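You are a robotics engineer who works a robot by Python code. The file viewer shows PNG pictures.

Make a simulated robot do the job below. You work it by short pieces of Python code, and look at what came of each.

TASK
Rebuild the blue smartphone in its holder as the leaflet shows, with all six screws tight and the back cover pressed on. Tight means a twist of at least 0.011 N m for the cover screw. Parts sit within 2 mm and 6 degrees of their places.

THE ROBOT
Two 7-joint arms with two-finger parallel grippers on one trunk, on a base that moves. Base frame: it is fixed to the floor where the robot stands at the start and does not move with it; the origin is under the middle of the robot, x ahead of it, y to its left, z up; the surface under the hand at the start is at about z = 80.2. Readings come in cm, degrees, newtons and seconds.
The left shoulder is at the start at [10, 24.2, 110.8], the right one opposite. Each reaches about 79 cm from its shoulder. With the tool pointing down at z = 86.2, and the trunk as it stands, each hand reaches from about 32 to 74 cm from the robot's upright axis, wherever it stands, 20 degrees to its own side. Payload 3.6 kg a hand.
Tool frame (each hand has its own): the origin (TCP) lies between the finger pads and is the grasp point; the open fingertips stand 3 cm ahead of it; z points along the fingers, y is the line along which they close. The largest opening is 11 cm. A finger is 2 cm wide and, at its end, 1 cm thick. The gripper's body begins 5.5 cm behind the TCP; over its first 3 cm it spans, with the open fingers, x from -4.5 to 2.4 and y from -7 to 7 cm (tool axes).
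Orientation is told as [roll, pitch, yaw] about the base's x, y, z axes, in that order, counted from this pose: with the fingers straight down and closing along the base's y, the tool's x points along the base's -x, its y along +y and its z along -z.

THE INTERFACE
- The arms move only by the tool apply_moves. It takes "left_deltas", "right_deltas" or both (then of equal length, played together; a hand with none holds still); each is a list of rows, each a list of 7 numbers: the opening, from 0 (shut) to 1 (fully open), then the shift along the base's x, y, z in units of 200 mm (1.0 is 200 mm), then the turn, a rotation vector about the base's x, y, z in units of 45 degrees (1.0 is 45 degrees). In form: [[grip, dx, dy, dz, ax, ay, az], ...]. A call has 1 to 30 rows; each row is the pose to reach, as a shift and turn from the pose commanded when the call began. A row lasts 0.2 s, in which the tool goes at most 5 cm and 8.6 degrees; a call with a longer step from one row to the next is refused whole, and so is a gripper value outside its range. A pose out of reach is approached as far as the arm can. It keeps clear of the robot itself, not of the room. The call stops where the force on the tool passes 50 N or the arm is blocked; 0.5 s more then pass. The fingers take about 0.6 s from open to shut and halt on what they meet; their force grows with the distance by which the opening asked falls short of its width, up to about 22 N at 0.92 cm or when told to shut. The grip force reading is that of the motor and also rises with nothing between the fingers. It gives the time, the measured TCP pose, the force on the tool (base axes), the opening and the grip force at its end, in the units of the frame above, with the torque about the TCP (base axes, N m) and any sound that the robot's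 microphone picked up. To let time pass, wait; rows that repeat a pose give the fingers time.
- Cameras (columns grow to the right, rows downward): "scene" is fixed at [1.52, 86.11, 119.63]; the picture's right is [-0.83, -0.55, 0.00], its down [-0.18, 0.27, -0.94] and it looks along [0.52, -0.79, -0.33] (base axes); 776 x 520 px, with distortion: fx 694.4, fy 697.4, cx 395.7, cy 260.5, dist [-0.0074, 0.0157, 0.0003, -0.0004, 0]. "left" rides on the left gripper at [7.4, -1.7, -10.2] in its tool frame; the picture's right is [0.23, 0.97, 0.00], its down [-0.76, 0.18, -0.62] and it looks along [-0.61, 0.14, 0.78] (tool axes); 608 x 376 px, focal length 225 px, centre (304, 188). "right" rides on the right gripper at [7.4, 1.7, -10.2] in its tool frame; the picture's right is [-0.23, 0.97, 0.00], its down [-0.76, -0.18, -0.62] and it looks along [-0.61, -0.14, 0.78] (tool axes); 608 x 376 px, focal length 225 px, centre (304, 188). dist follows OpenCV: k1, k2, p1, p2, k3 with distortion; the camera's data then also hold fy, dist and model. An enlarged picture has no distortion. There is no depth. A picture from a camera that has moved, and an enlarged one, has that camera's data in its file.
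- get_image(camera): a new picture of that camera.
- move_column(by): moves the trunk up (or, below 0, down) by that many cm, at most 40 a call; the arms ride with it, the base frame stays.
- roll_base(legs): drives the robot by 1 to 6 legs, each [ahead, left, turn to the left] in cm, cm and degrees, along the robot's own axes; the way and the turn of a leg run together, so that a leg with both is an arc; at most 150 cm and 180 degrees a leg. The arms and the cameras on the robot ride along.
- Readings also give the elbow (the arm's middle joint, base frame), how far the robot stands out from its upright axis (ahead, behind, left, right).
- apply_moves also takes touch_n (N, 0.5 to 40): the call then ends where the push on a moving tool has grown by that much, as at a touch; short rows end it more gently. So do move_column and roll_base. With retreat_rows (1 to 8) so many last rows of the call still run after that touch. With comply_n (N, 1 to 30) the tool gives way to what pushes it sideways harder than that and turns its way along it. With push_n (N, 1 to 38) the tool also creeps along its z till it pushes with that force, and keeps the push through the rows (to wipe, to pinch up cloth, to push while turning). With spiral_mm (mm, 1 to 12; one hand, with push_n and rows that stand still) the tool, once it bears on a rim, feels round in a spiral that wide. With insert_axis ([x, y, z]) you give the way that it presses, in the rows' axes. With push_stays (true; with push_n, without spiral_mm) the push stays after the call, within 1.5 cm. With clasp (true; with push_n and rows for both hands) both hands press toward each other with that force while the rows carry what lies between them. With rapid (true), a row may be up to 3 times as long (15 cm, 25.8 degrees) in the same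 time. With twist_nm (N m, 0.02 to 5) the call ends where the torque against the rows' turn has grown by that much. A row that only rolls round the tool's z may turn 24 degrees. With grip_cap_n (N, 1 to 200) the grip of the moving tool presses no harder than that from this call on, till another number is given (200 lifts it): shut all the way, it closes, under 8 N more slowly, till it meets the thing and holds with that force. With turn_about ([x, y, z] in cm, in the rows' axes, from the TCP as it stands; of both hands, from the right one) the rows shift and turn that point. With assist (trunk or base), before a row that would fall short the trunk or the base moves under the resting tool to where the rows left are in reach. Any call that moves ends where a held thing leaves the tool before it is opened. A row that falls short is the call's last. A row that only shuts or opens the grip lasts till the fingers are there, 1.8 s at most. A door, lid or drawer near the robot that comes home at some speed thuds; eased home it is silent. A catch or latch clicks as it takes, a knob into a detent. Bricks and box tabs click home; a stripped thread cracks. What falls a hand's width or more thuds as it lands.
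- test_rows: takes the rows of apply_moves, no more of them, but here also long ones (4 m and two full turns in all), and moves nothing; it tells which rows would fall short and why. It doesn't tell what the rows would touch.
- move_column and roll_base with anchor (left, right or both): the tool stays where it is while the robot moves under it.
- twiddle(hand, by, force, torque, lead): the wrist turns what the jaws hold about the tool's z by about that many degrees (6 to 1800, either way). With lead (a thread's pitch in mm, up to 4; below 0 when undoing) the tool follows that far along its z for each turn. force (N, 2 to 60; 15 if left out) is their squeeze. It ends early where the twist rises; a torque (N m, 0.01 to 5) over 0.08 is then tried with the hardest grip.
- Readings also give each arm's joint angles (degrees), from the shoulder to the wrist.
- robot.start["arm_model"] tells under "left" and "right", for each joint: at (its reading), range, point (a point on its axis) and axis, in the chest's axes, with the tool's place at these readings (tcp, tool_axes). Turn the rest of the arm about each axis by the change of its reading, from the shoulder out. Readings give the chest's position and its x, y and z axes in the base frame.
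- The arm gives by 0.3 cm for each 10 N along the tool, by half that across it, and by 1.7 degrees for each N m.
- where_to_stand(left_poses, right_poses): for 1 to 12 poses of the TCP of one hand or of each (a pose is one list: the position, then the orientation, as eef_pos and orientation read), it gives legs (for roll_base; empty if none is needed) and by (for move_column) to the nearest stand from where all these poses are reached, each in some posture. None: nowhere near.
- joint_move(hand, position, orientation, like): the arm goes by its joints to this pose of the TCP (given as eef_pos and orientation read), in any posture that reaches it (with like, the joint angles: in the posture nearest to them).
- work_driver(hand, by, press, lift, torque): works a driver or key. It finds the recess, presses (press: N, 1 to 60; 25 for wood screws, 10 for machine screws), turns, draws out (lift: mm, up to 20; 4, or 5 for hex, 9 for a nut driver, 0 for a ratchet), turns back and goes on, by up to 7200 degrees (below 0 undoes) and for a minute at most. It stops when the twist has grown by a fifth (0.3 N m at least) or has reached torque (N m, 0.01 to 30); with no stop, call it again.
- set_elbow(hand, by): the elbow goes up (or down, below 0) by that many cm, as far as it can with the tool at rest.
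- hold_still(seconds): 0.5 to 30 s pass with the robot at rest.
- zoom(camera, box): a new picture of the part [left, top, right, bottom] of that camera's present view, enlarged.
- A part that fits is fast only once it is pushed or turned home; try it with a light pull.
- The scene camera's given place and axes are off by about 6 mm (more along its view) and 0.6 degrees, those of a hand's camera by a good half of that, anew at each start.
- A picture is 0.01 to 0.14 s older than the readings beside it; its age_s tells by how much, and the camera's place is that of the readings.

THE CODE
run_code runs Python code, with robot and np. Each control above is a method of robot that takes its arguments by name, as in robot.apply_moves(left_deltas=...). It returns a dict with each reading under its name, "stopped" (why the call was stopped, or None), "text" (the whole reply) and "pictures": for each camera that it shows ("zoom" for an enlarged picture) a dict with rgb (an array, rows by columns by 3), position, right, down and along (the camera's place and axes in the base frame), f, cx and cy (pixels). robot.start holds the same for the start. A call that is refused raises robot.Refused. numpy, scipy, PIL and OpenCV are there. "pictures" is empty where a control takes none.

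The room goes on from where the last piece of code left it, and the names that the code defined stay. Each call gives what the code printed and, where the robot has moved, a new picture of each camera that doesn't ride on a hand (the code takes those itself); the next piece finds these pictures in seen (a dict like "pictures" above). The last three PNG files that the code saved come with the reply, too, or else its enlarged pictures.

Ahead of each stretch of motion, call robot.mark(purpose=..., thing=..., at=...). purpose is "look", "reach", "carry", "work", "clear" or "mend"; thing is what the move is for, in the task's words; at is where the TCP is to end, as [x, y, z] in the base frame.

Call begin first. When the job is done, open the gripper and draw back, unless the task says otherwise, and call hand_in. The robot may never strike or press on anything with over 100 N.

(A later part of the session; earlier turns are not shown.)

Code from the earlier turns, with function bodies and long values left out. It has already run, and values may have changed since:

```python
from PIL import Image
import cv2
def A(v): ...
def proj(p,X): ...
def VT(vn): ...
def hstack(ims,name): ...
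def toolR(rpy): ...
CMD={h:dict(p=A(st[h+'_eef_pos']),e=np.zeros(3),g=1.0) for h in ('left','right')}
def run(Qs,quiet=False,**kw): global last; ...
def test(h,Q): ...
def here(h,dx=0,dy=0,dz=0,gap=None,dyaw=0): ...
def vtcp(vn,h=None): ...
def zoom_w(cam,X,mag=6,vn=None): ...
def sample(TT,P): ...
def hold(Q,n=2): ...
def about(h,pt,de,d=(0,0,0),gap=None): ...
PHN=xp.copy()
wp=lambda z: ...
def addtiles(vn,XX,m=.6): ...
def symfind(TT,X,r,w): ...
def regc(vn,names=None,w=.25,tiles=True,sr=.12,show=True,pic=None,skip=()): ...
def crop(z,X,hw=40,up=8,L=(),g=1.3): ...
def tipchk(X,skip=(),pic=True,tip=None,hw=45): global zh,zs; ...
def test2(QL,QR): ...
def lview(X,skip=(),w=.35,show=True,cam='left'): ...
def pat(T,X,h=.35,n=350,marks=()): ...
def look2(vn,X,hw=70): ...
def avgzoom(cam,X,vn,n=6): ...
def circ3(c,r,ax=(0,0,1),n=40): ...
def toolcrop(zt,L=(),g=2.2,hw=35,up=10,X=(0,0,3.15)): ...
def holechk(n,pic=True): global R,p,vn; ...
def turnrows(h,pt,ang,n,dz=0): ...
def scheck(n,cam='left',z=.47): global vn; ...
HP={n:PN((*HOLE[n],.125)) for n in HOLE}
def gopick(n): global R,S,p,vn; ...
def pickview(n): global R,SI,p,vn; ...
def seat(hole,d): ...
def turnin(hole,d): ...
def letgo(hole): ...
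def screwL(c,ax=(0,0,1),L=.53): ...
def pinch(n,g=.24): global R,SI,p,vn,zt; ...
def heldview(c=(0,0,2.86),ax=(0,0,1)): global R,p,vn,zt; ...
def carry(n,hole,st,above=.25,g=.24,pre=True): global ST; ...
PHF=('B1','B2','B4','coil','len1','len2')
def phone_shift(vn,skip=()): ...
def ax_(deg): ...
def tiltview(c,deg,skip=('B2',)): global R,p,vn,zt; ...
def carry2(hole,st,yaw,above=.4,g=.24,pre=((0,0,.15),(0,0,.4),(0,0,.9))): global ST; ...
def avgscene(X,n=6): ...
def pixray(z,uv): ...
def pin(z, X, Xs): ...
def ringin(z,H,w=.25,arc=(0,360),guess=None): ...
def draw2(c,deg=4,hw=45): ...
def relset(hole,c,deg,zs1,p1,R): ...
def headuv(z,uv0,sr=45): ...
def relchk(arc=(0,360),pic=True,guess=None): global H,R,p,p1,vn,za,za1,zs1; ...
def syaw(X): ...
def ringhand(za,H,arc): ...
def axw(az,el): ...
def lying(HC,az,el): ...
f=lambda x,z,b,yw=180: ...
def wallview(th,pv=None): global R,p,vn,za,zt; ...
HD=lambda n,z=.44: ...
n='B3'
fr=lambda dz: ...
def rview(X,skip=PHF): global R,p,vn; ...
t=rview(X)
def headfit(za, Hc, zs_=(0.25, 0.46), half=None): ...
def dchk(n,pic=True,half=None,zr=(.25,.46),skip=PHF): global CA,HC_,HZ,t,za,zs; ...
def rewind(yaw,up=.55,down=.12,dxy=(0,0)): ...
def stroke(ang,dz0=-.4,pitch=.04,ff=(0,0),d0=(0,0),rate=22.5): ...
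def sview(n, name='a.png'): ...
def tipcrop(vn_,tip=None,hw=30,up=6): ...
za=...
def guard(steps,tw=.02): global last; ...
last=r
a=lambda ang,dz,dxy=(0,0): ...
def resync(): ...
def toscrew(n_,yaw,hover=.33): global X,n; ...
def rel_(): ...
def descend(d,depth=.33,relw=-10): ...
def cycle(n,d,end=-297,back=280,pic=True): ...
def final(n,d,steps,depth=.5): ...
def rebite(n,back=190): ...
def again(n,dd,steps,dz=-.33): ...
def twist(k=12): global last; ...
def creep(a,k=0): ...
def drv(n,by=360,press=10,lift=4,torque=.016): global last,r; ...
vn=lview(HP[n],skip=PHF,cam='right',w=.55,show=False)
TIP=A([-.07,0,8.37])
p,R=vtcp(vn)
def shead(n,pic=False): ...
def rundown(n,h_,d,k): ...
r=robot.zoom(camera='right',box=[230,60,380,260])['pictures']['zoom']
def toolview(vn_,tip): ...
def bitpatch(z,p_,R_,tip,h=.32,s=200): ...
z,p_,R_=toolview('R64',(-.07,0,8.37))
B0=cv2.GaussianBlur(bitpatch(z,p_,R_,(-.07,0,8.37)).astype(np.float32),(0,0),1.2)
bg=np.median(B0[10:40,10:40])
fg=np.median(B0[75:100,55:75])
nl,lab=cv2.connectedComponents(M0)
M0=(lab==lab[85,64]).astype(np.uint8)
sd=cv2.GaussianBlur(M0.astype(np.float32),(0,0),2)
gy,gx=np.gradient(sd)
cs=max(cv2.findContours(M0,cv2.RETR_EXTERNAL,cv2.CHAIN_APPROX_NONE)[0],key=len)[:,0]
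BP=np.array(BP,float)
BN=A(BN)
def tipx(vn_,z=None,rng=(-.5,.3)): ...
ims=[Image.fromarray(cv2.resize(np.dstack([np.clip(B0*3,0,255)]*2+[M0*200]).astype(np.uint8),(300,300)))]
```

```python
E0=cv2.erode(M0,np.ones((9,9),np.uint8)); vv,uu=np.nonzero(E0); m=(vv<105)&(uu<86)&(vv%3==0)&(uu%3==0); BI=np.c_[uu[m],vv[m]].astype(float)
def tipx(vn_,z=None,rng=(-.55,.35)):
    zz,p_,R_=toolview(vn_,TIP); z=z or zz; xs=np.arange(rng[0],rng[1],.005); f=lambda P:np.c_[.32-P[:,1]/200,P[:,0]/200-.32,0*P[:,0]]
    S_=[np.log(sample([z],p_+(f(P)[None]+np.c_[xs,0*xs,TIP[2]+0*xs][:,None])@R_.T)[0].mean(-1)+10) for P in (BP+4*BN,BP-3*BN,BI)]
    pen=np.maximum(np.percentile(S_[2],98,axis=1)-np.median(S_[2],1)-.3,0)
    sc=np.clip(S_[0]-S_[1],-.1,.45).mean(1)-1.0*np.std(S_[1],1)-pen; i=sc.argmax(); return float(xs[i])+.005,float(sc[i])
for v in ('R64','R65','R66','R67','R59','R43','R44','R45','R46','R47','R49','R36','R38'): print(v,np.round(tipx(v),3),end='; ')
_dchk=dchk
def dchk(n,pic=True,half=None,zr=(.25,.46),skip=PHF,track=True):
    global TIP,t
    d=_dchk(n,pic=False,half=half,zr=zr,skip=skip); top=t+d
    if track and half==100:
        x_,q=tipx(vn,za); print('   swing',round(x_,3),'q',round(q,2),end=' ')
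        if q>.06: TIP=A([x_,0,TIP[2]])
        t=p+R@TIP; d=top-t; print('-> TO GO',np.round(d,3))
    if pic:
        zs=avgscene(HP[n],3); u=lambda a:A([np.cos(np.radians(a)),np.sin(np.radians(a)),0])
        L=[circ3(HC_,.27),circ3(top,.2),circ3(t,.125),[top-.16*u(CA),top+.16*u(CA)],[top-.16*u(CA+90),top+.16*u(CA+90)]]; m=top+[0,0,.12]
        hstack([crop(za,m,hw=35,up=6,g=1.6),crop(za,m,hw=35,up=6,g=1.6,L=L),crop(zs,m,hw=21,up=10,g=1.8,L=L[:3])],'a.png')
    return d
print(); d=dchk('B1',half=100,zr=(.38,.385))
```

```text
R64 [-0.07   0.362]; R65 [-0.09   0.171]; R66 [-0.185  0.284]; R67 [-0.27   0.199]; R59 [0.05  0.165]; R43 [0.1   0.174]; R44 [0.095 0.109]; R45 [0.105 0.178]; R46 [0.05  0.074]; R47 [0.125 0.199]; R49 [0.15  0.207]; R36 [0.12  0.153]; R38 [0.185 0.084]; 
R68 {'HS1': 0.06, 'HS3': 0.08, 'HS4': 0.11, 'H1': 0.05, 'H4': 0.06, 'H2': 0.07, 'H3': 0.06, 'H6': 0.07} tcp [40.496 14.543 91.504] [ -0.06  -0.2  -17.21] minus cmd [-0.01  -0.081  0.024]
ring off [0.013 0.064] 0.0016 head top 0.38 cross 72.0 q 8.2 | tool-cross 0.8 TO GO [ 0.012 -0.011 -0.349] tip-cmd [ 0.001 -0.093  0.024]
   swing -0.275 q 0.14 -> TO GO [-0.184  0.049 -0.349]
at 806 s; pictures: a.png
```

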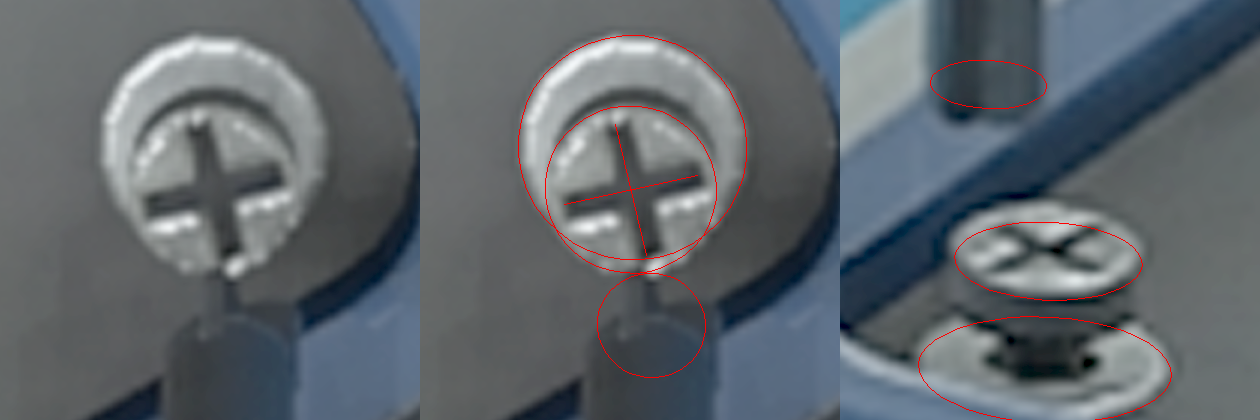

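```python
TIP=A([-.285,0,8.40]); d=A([HC_[0],HC_[1],PHN[2]+.38])-(p+R@TIP)
def descend(d,depth=.33,relw=-10):
    de=relw-rel_(); k=.8 if np.linalg.norm(d[:2])<.1 else .92; dd=A([d[0]*k,d[1]*k,d[2]-depth])
    return A([about('right',TIP,(0,0,de*f),dd*A([f,f,g])) for f,g in (((.9,.1),(1,.35),(1,.7),(1,1)) if k>.9 else ((.8,.3),(1,.65),(1,1)))])
h_,d=rundown('B1',.384,d,2)
```

```text
stroke -269 F [-0.2, 1.1, 2.1] heard None None | head 0.359 t 813.6
R69 {'HS1': 0.02, 'HS3': 0.06, 'HS4': 0.06, 'H1': 0.06, 'H4': 0.06, 'H2': 0.03, 'H3': 0.05, 'H6': 0.08} tcp [40.428 14.547 91.456] [ -0.2   -0.1  -17.22] minus cmd [ 0.1   -0.126 -0.025]
ring off [0.043 0.058] 0.002 head top 0.359 cross 85.5 q 9.1 | tool-cross -12.7 TO GO [-0.076  0.059 -0.291] tip-cmd [ 0.091 -0.155 -0.025]
   swing -0.44 q 0.18 -> TO GO [-0.224  0.104 -0.292]
Traceback (most recent call last):
  File "code396", line 5, in <module>
    h_,d=rundown('B1',.384,d,2)
         ~~~~~~~^^^^^^^^^^^^^^^
  File "code391", line 10, in rundown
    assert np.linalg.norm(d[:2])<.22 and abs(rel_()+10)<22 and -.6<d[2]<-.03,('check',d,rel_())
           ^^^^^^^^^^^^^^^^^^^^^^^^^^^^^^^^^^^^^^^^^^^^^^^^^^^^^^^^^^^^^^^^^
AssertionError: ('check', array([-0.224161  ,  0.1044962 , -0.29173516]), np.float64(-12.723979288768362))
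at 814 s; pictures: scene, a.png
```

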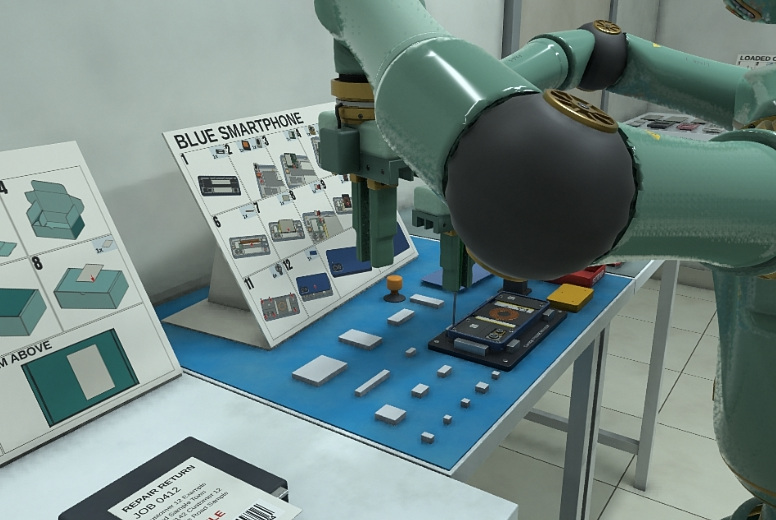

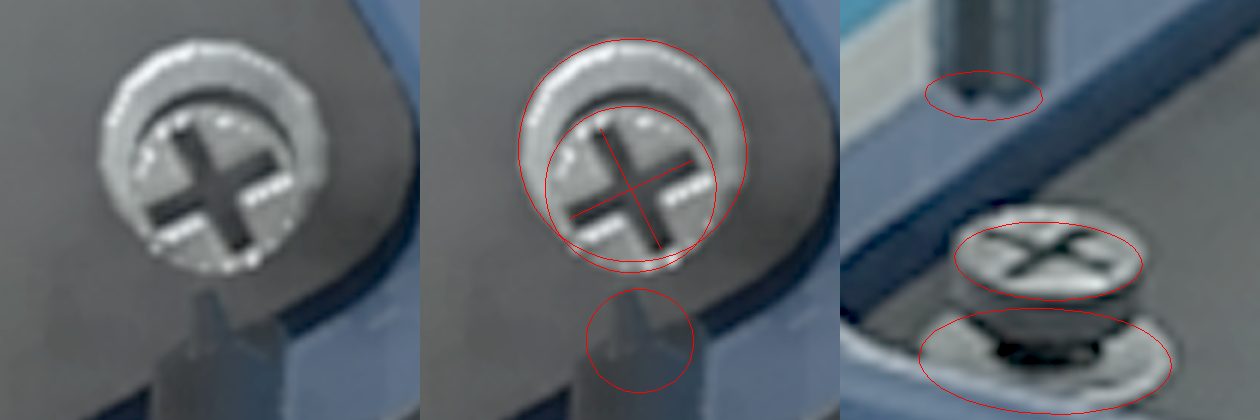

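```python
def cycle(n,d,end=-297,back=280,pic=True,sw=0.):
    # sw: how far the end of the stroke is steered so as to swing the tip toward +x of the tool
    Q0=descend(d); keep={k:np.copy(v) for k,v in CMD['right'].items()}; ff=-sw*toolR([0,0,end])[:2,0]
    CMD['right'].update(p=Q0[-1,:3].copy(),e=Q0[-1,3:6].copy()); ang=end-Q0[-1,5]; Q1=stroke(ang,dz0=0,rate=21)[:-1]; CMD['right'].update(p=keep['p'],e=keep['e'])
    u=np.clip(((Q1[:,5]-Q0[-1,5])/ang-.45)/.55,0,1); Q1[:,:2]+=u[:,None]*ff
    robot.mark(purpose='work',thing='screw',at=Q0[-1,:3].tolist())
    Q=np.concatenate([Q0,Q1]); t_=test('right',Q); assert 'every row' in t_,t_
    run({'right':Q},rapid=True,quiet=True); F=last['right_force']; hd=last.get('heard'); assert not last['stopped'],last['stopped']
    print('end: reading-cmd',np.round(A(last['right_eef_pos'])-CMD['right']['p'],2),last['right_orientation'],last['right_elbow'])
    Q=rewind(end+back,up=.68,down=0,dxy=-ff); t_=test('right',Q); assert 'every row' in t_,t_
    run({'right':Q},rapid=True,quiet=True); assert not last['stopped'],last['stopped']
    h_,ca,c=shead(n); print('stroke',round(ang),'F',F,'heard',hd,last.get('heard'),'| head',round(h_,3),'t',last['time_s'],'reading-cmd',np.round(A(last['right_eef_pos'])-CMD['right']['p'],2))
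    return h_,dchk(n,pic=pic,half=100,zr=(h_,h_+.005))
h_=.359; d=A([-.224,.104,-.292]); h_,d=cycle('B1',d,sw=.27)
```

```text
end: reading-cmd [ 0.18 -0.15  0.12] [0.1, -0.1, 62.7] [36.07, -14.47, 109.78]
stroke -283 F [-1.1, -0.4, 4.4] heard None None | head 0.329 t 821.2 reading-cmd [-0.03 -0.09 -0.11]
R70 {'HS1': 0.07, 'HS3': 0.1, 'HS4': 0.11, 'H1': 0.07, 'H4': 0.07, 'H2': 0.06, 'H3': 0.05, 'H6': 0.08} tcp [40.158 14.62  91.543] [  0.03   0.06 -17.35] minus cmd [ 0.036 -0.148  0.035]
ring off [0.042 0.062] 0.0013 head top 0.329 cross 81.0 q 6.6 | tool-cross -8.3 TO GO [ 0.058 -0.004 -0.407] tip-cmd [ 0.013 -0.139  0.034]
   swing -0.305 q 0.14 -> TO GO [ 0.187 -0.044 -0.407]
at 821 s; pictures: scene, a.png
```

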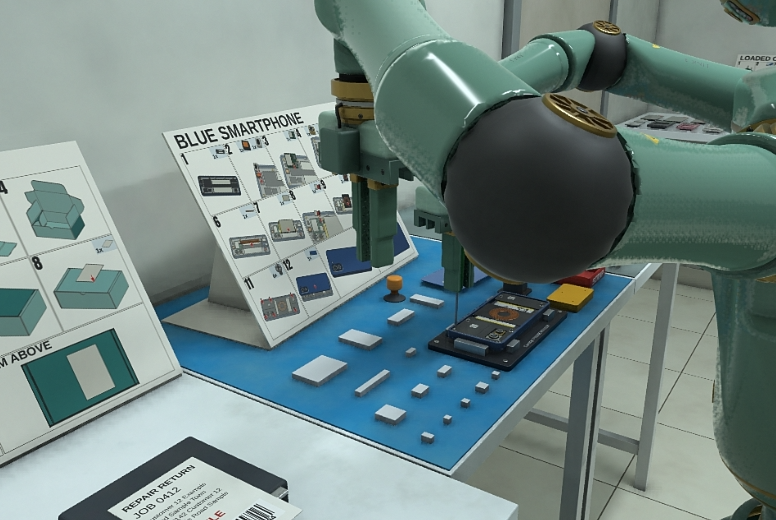

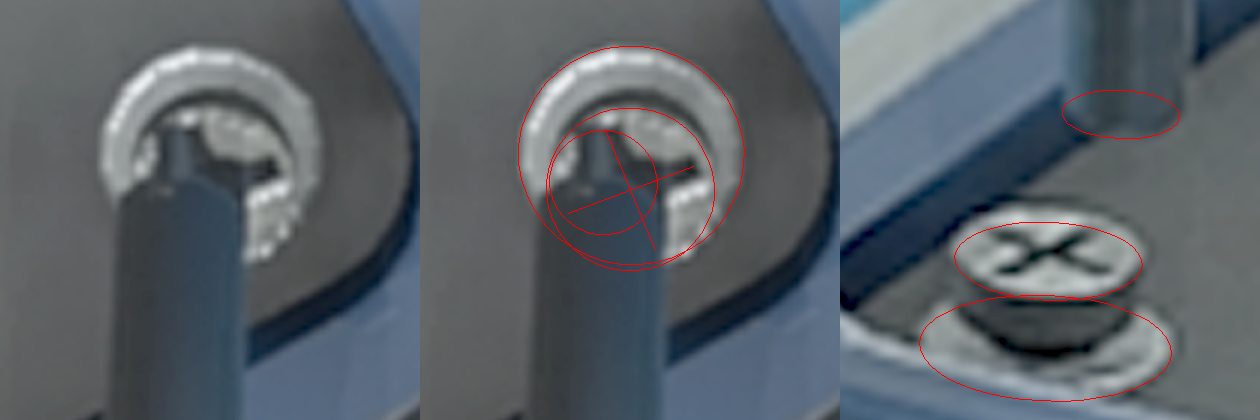

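```python
def run2(n,h_,d,k,base):
    for i in range(k):
        assert np.linalg.norm(d[:2])<.28 and abs(rel_()+10)<22 and -.6<d[2]<-.03,('check',d,rel_())
        h0=h_; h_,d=cycle(n,d,sw=base+float(np.clip(-TIP[0]*.7,-.13,.13)))
        assert .012<h0-h_<.055,('no progress',h0,h_)
    return h_,d
h_,d=run2('B1',h_,d,2,.13)
```

```text
end: reading-cmd [ 0.09 -0.03  0.08] [-0.2, 0.1, 62.8] [35.94, -14.19, 109.87]
stroke -278 F [-0.8, -0.5, 5.0] heard None None | head 0.305 t 829.0 reading-cmd [ 0.19  0.   -0.14]
R71 {'HS1': 0.02, 'HS3': 0.07, 'HS4': 0.07, 'H1': 0.06, 'H4': 0.05, 'H2': 0.03, 'H3': 0.02, 'H6': 0.03} tcp [40.351 14.628 91.423] [ -0.19  -0.12 -17.04] minus cmd [ 0.057 -0.099  0.004]
ring off [0.042 0.064] 0.0017 head top 0.305 cross 66.0 q 8.9 | tool-cross 7.0 TO GO [-0.024 -0.013 -0.312] tip-cmd [ 0.052 -0.126  0.004]
   swing -0.315 q 0.16 -> TO GO [-0.033 -0.01  -0.312]
end: reading-cmd [ 0.06 -0.14  0.13] [0.0, 0.2, 63.0] [36.07, -14.03, 110.11]
stroke -263 F [-0.6, -1.9, 3.4] heard None None | head 0.282 t 836.5 reading-cmd [ 0.15 -0.02  0.05]
R72 {'HS1': 0.02, 'HS3': 0.15, 'HS4': 0.06, 'H1': 0.08, 'H4': 0.07, 'H2': 0.03, 'H3': 0.01, 'H6': 0.09} tcp [40.31  14.544 91.422] [ -0.1    0.14 -17.16] minus cmd [ 0.043 -0.175 -0.006]
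ring off [0.054 0.069] 0.0018 head top 0.282 cross 81.0 q 7.7 | tool-cross -8.2 TO GO [ 0.054  0.057 -0.333] tip-cmd [ 0.004 -0.18  -0.007]
   swing -0.145 q 0.1 -> TO GO [ 0.216  0.007 -0.334]
at 836 s; pictures: scene, a.png
```

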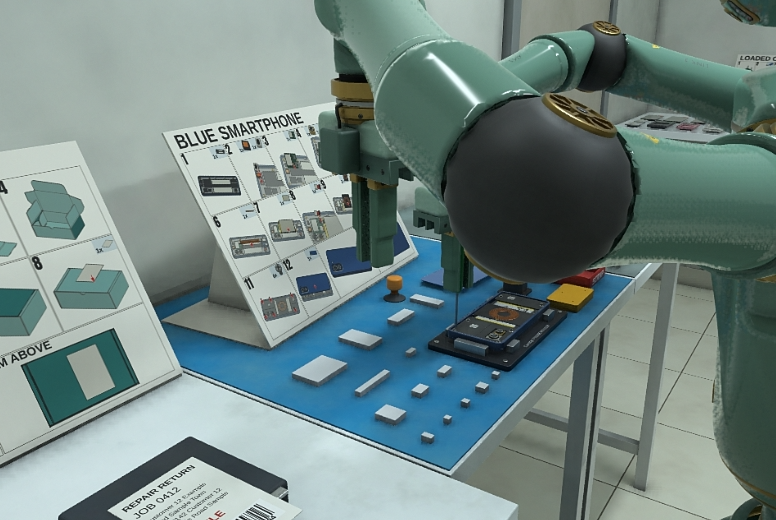

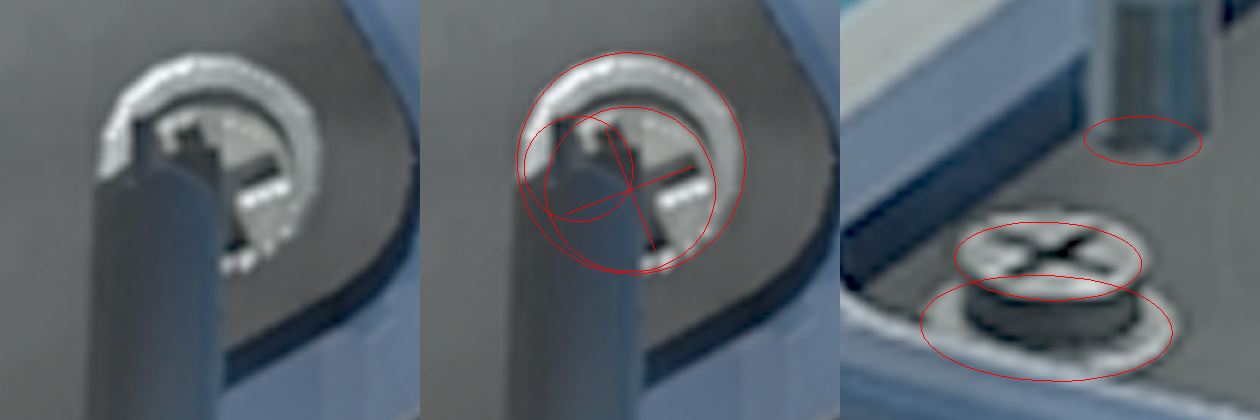

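```python
def final(n,d,steps,depth=.52,tw=.025):
    Q0=descend(d,depth=depth); Q0=hold(Q0,2); robot.mark(purpose='work',thing='screw',at=Q0[-1,:3].tolist()); run({'right':Q0},quiet=True,rapid=True); F=last['right_mean force']; ca0=CA
    r=guard(steps,tw)
    if r['stopped']: resync()
    lagview(n); print('press',F,'cross was',ca0); return bool(r['stopped'])
def lagview(n):
    global vn
    vn=lview(HP[n],skip=PHF,cam='right',w=.55,show=False); print('tool az mod 90',round((last['right_orientation'][2])%90,1)); hstack(sview(n)[:1]+[tipcrop(vn,hw=35,up=9)],'a.png')
ok=final('B1',d,[3,6]+[7]*28)
```

```text
turned 4.3 of 205 | stopped: stopped in row 3 (right hand): the torque grew by the amount asked; the commanded pose is now the measured one | F [0.0, -0.1, 0.6] T [-0.04, 0.03, 0.0] None t 838.7 [40.64, 14.64, 90.93]
tool az mod 90 66.5
press [0.15, -0.12, 8.61] cross was 81.0
at 839 s; pictures: scene, a.png
```

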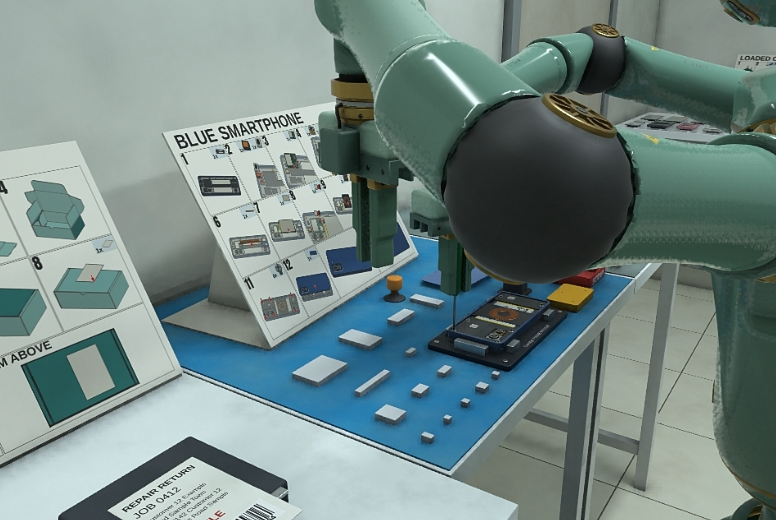

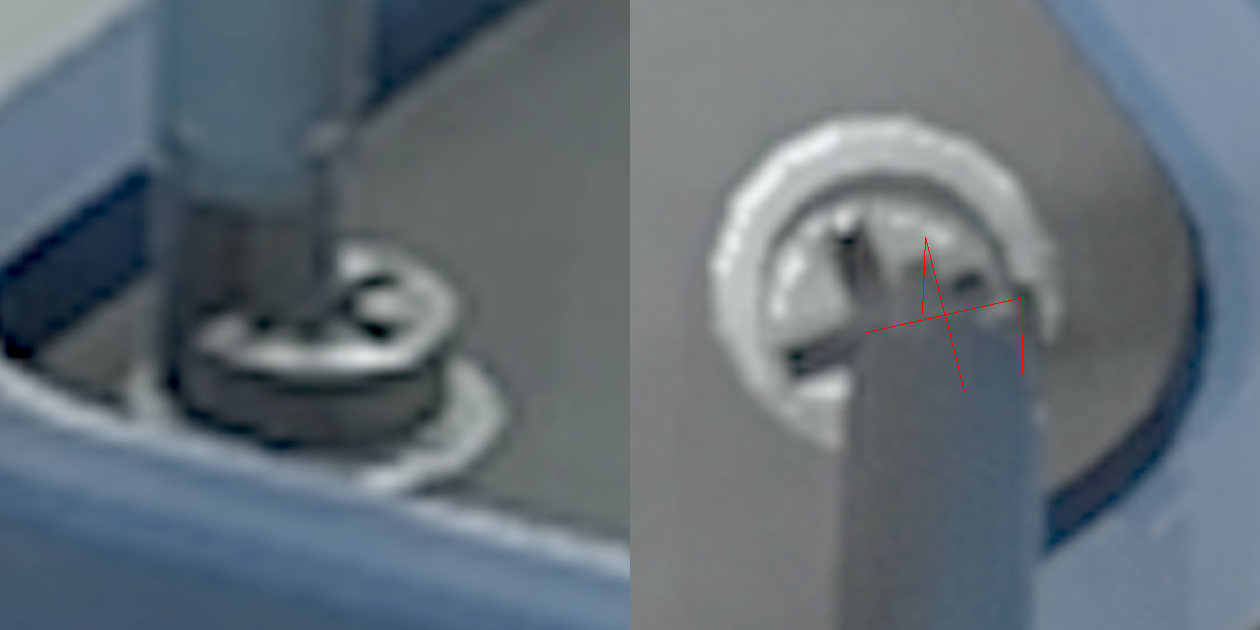

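```python
run({'right':A([here('right',0,0,.3),here('right',-.08,-.04,.35),here('right',-.08,-.04,.35)])},quiet=True)
d=dchk('B1',half=100,zr=(.275,.28))
```

```text
R74 {'HS1': 0.04, 'HS3': 0.09, 'HS4': 0.1, 'H1': 0.05, 'H4': 0.05, 'H2': 0.05, 'H3': 0.03, 'H6': 0.03} tcp [40.502 14.532 91.256] [  0.3   -0.11 -23.52] minus cmd [-0.058 -0.068 -0.024]
ring off [0.051 0.062] 0.002 head top 0.275 cross 75.0 q 6.6 | tool-cross -8.5 TO GO [-0.03  -0.016 -0.176] tip-cmd [-0.038 -0.06  -0.023]
   swing -0.16 q 0.12 -> TO GO [-0.043 -0.01  -0.176]
at 839 s; pictures: scene, a.png
```

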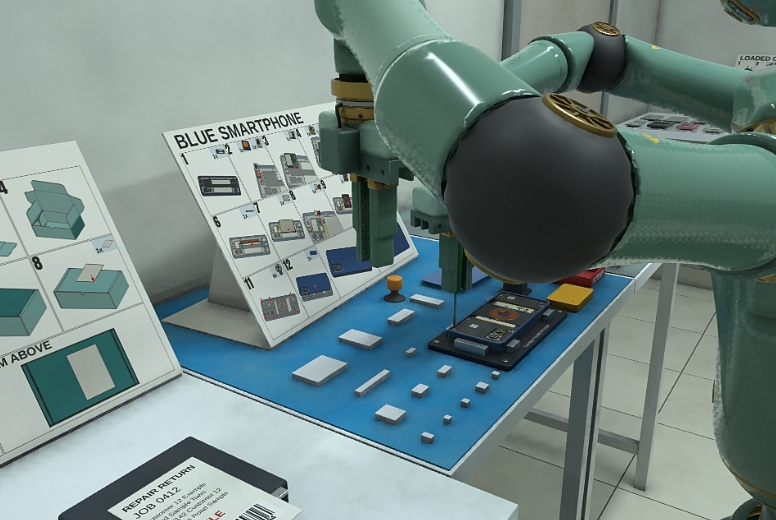

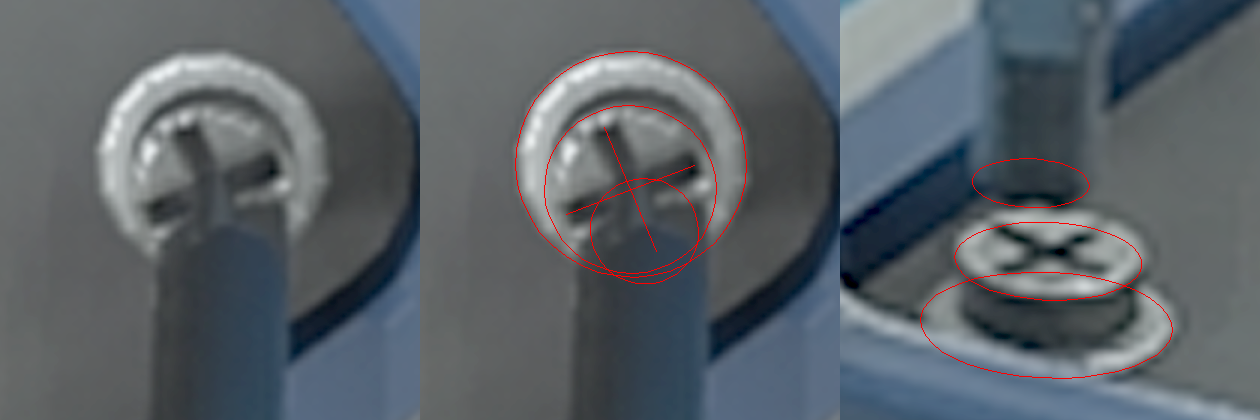

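```python
ok=final('B1',d*A([.8,.8,1]),[3,6]+[7]*28,depth=.33,tw=.02)
```

```text
turned 204.6 of 205 | stopped: None | F [1.0, 0.0, 4.1] T [0.02, 0.0, 0.02] None t 848.8 [40.79, 14.61, 90.83]
tool az mod 90 40.0
press [-0.47, 0.48, 4.74] cross was 75.0
at 849 s; pictures: scene, a.png
```

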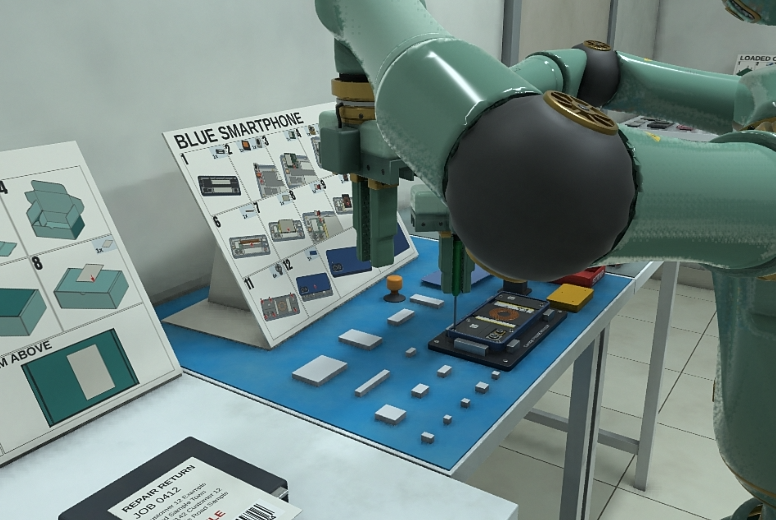

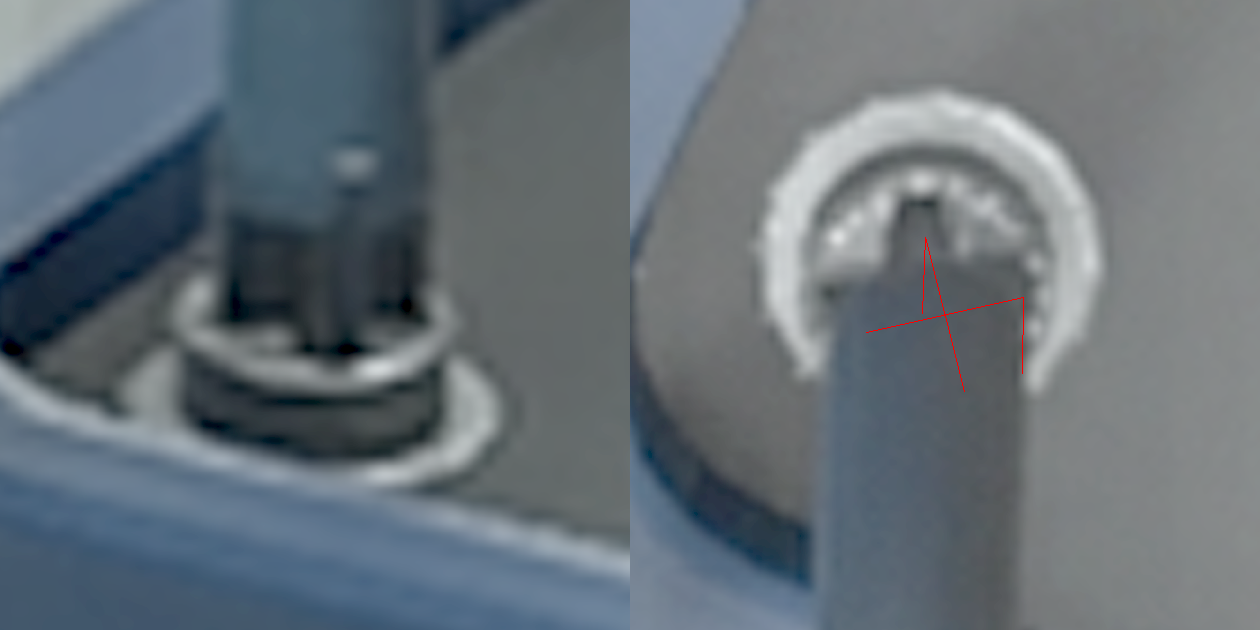

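```python
h_,d=rebite('B1',back=172)
```

```text
head 0.271
R76 {'HS1': 0.07, 'HS2': 0.1, 'HS4': 0.2, 'H1': 0.06, 'H4': 0.04, 'H2': 0.39, 'H6': 0.13} tcp [40.537 14.653 91.507] [ -0.1   -0.27 -58.22] minus cmd [-0.044 -0.024 -0.045]
ring off [0.028 0.069] 0.0018 head top 0.271 cross 34.5 q 8.6 | tool-cross -2.7 TO GO [-0.016  0.024 -0.431] tip-cmd [-0.06  -0.081 -0.044]
   swing -0.09 q 0.01 -> TO GO [-0.016  0.024 -0.431]
at 852 s; pictures: scene, a.png
```

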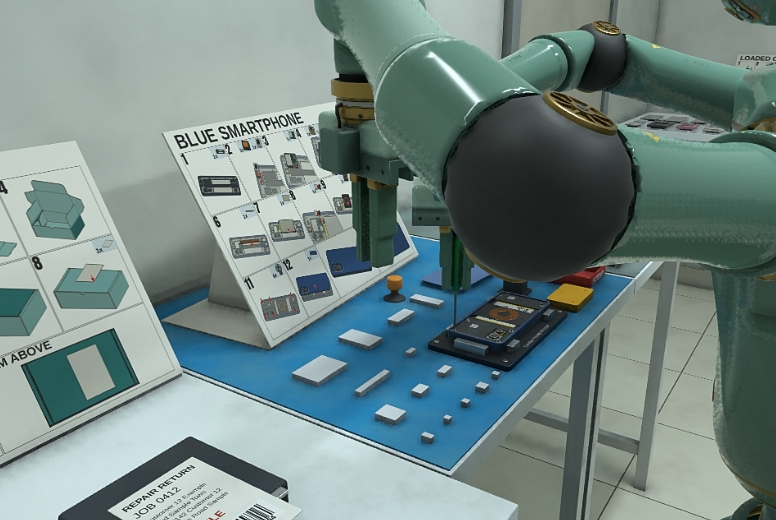

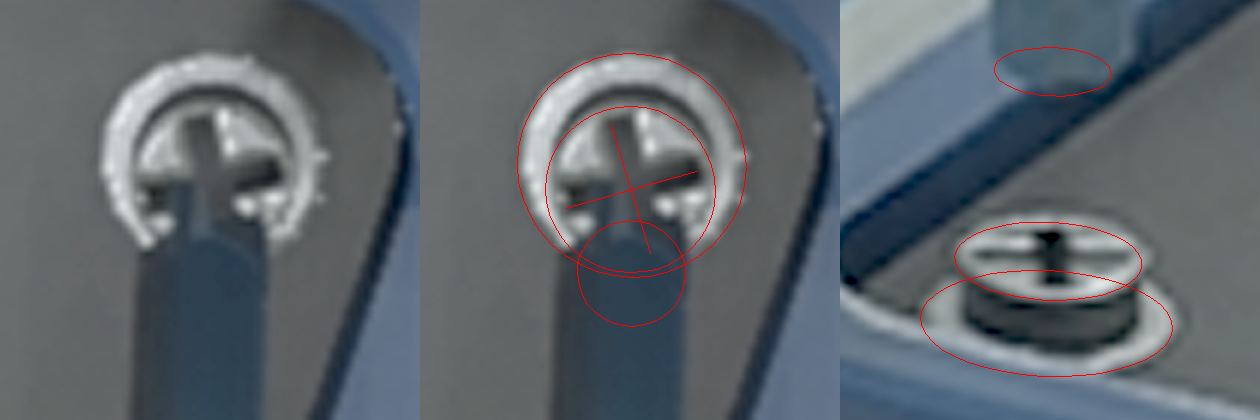

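```python
TIP=A([-.075,0,8.40]); d=A([HC_[0],HC_[1],PHN[2]+.26])-(p+R@TIP); print(d)
ok=final('B1',d,[1.5,3]+[3.5]*28,depth=.6,tw=.02)
```

```text
[ 0.02843073 -0.04845741 -0.441171  ]
turned 102.0 of 102.5 | stopped: None | F [0.4, -0.5, 8.5] T [-0.02, -0.03, 0.0] None t 860.2 [40.87, 14.53, 90.86]
tool az mod 90 12.3
press [0.26, -0.53, 11.21] cross was 34.5
at 860 s; pictures: scene, a.png
```

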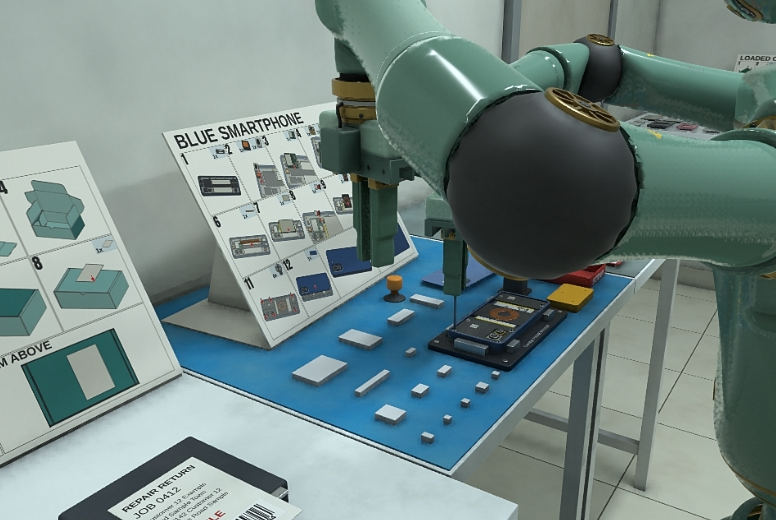

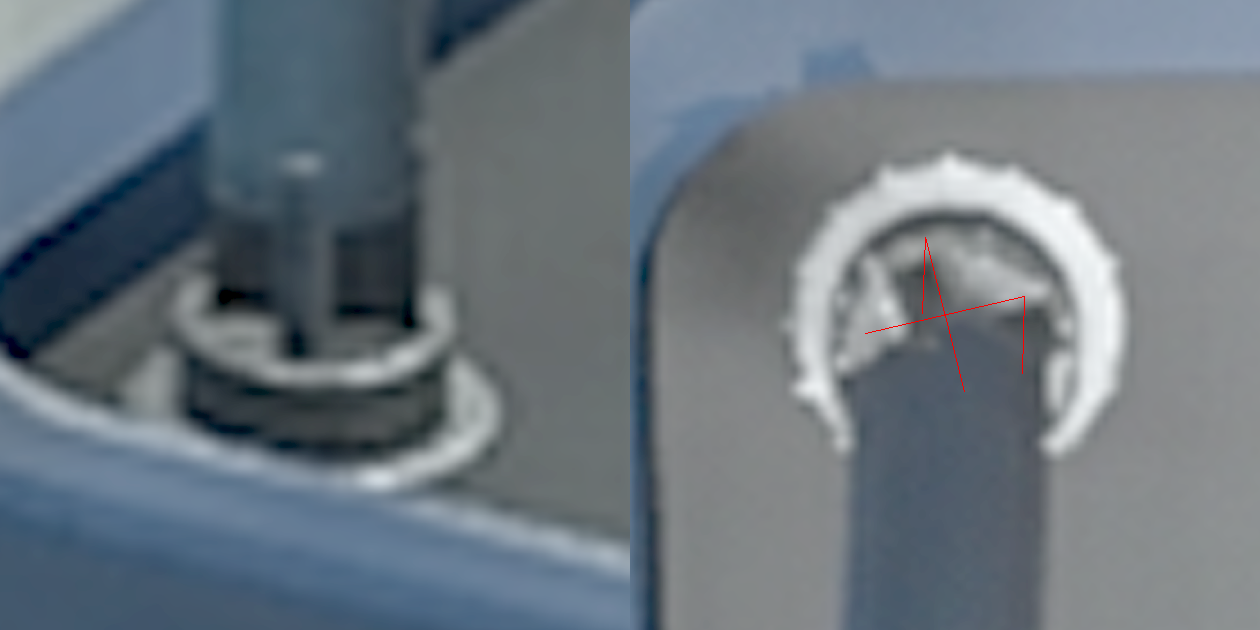

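```python
run({'right':A([here('right',0,0,-.12),here('right',0,0,-.22),here('right',0,0,-.22)])},quiet=True); print(last['right_force'])
Q=A([about('right',TIP,(0,0,-a)) for a in np.r_[4,np.arange(12,77,8.)]]); run({'right':Q},quiet=True); print(last['right_force'],last['right_ft_torque'],last.get('heard'))
run({'right':A([here('right',0,0,.5),here('right',0,0,1.0),here('right',0,0,1.1)])},quiet=True); print(last.get('heard'))
h_,ca,c=shead(n); print('head',round(h_,3)); d=dchk('B1',half=100,zr=(.26,.265))
```

```text
[0.3, -1.1, 16.2]
[-0.4, -0.1, 11.3] [-0.07, 0.04, 0.05] None
pop
head 0.255
R78 {'HS1': 0.05, 'HS2': 0.04} tcp [40.627 14.566 91.382] [2.2000e-01 5.0000e-02 1.1602e+02] minus cmd [-0.101  0.03   0.003]
ring off [-0.008  0.028] 0.0025 head top 0.26 cross 21.0 q 4.9 | tool-cross 5.0 TO GO [ 0.01  -0.154 -0.316] tip-cmd [-0.1    0.023  0.003]
   swing 0.07 q 0.11 -> TO GO [-0.054 -0.024 -0.316]
at 864 s; pictures: scene, a.png
```

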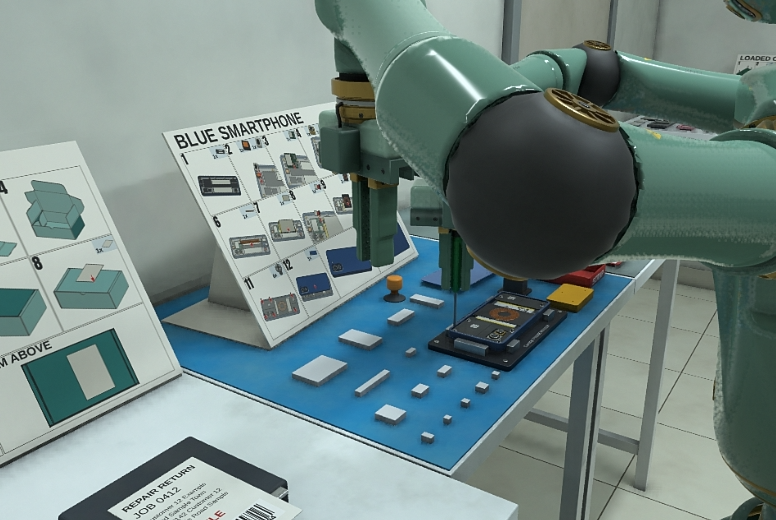

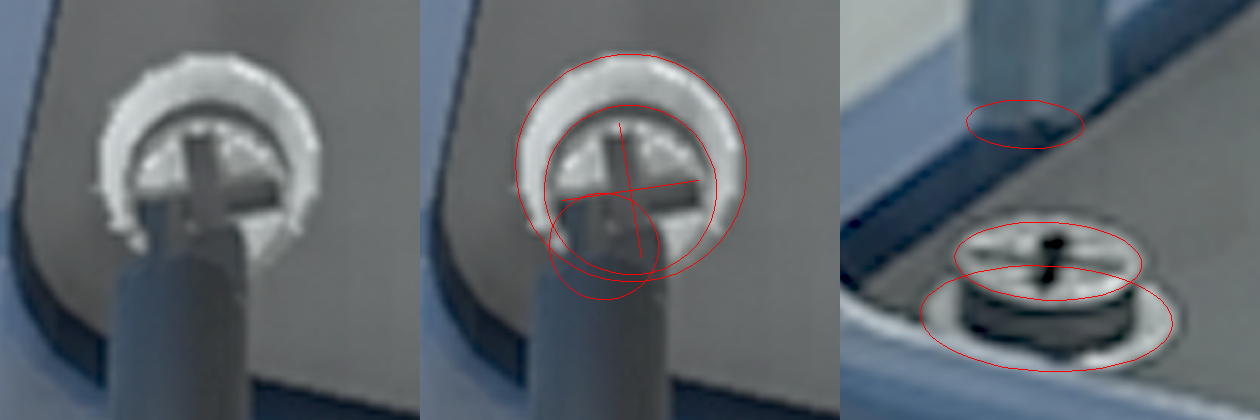

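```python
import inspect
from PIL import Image
im=robot.get_image(camera='scene')['pictures']['scene']
uv=proj(im,A([37.5,10.5,82.5])); print(uv)
bx=[uv[0]-62,uv[1]-42,uv[0]+62,uv[1]+42]
zz=[robot.zoom(camera='scene',box=[int(b) for b in bx])['pictures']['zoom'] for i in range(4)]
rgb=np.mean([z['rgb'].astype(float) for z in zz],0)
g=(255*(rgb/255)**(1/1.5)).astype(np.uint8)
Image.fromarray(g).resize((g.shape[1]*2,g.shape[0]*2),Image.LANCZOS).save('a.png')
r=robot.get_image(camera='right')['pictures']['right']
Image.fromarray(r['rgb']).resize((1216,752),Image.LANCZOS).save('b.png')
```

```text
[487.12391184 321.22903823]
at 864 s; pictures: a.png, b.png
```

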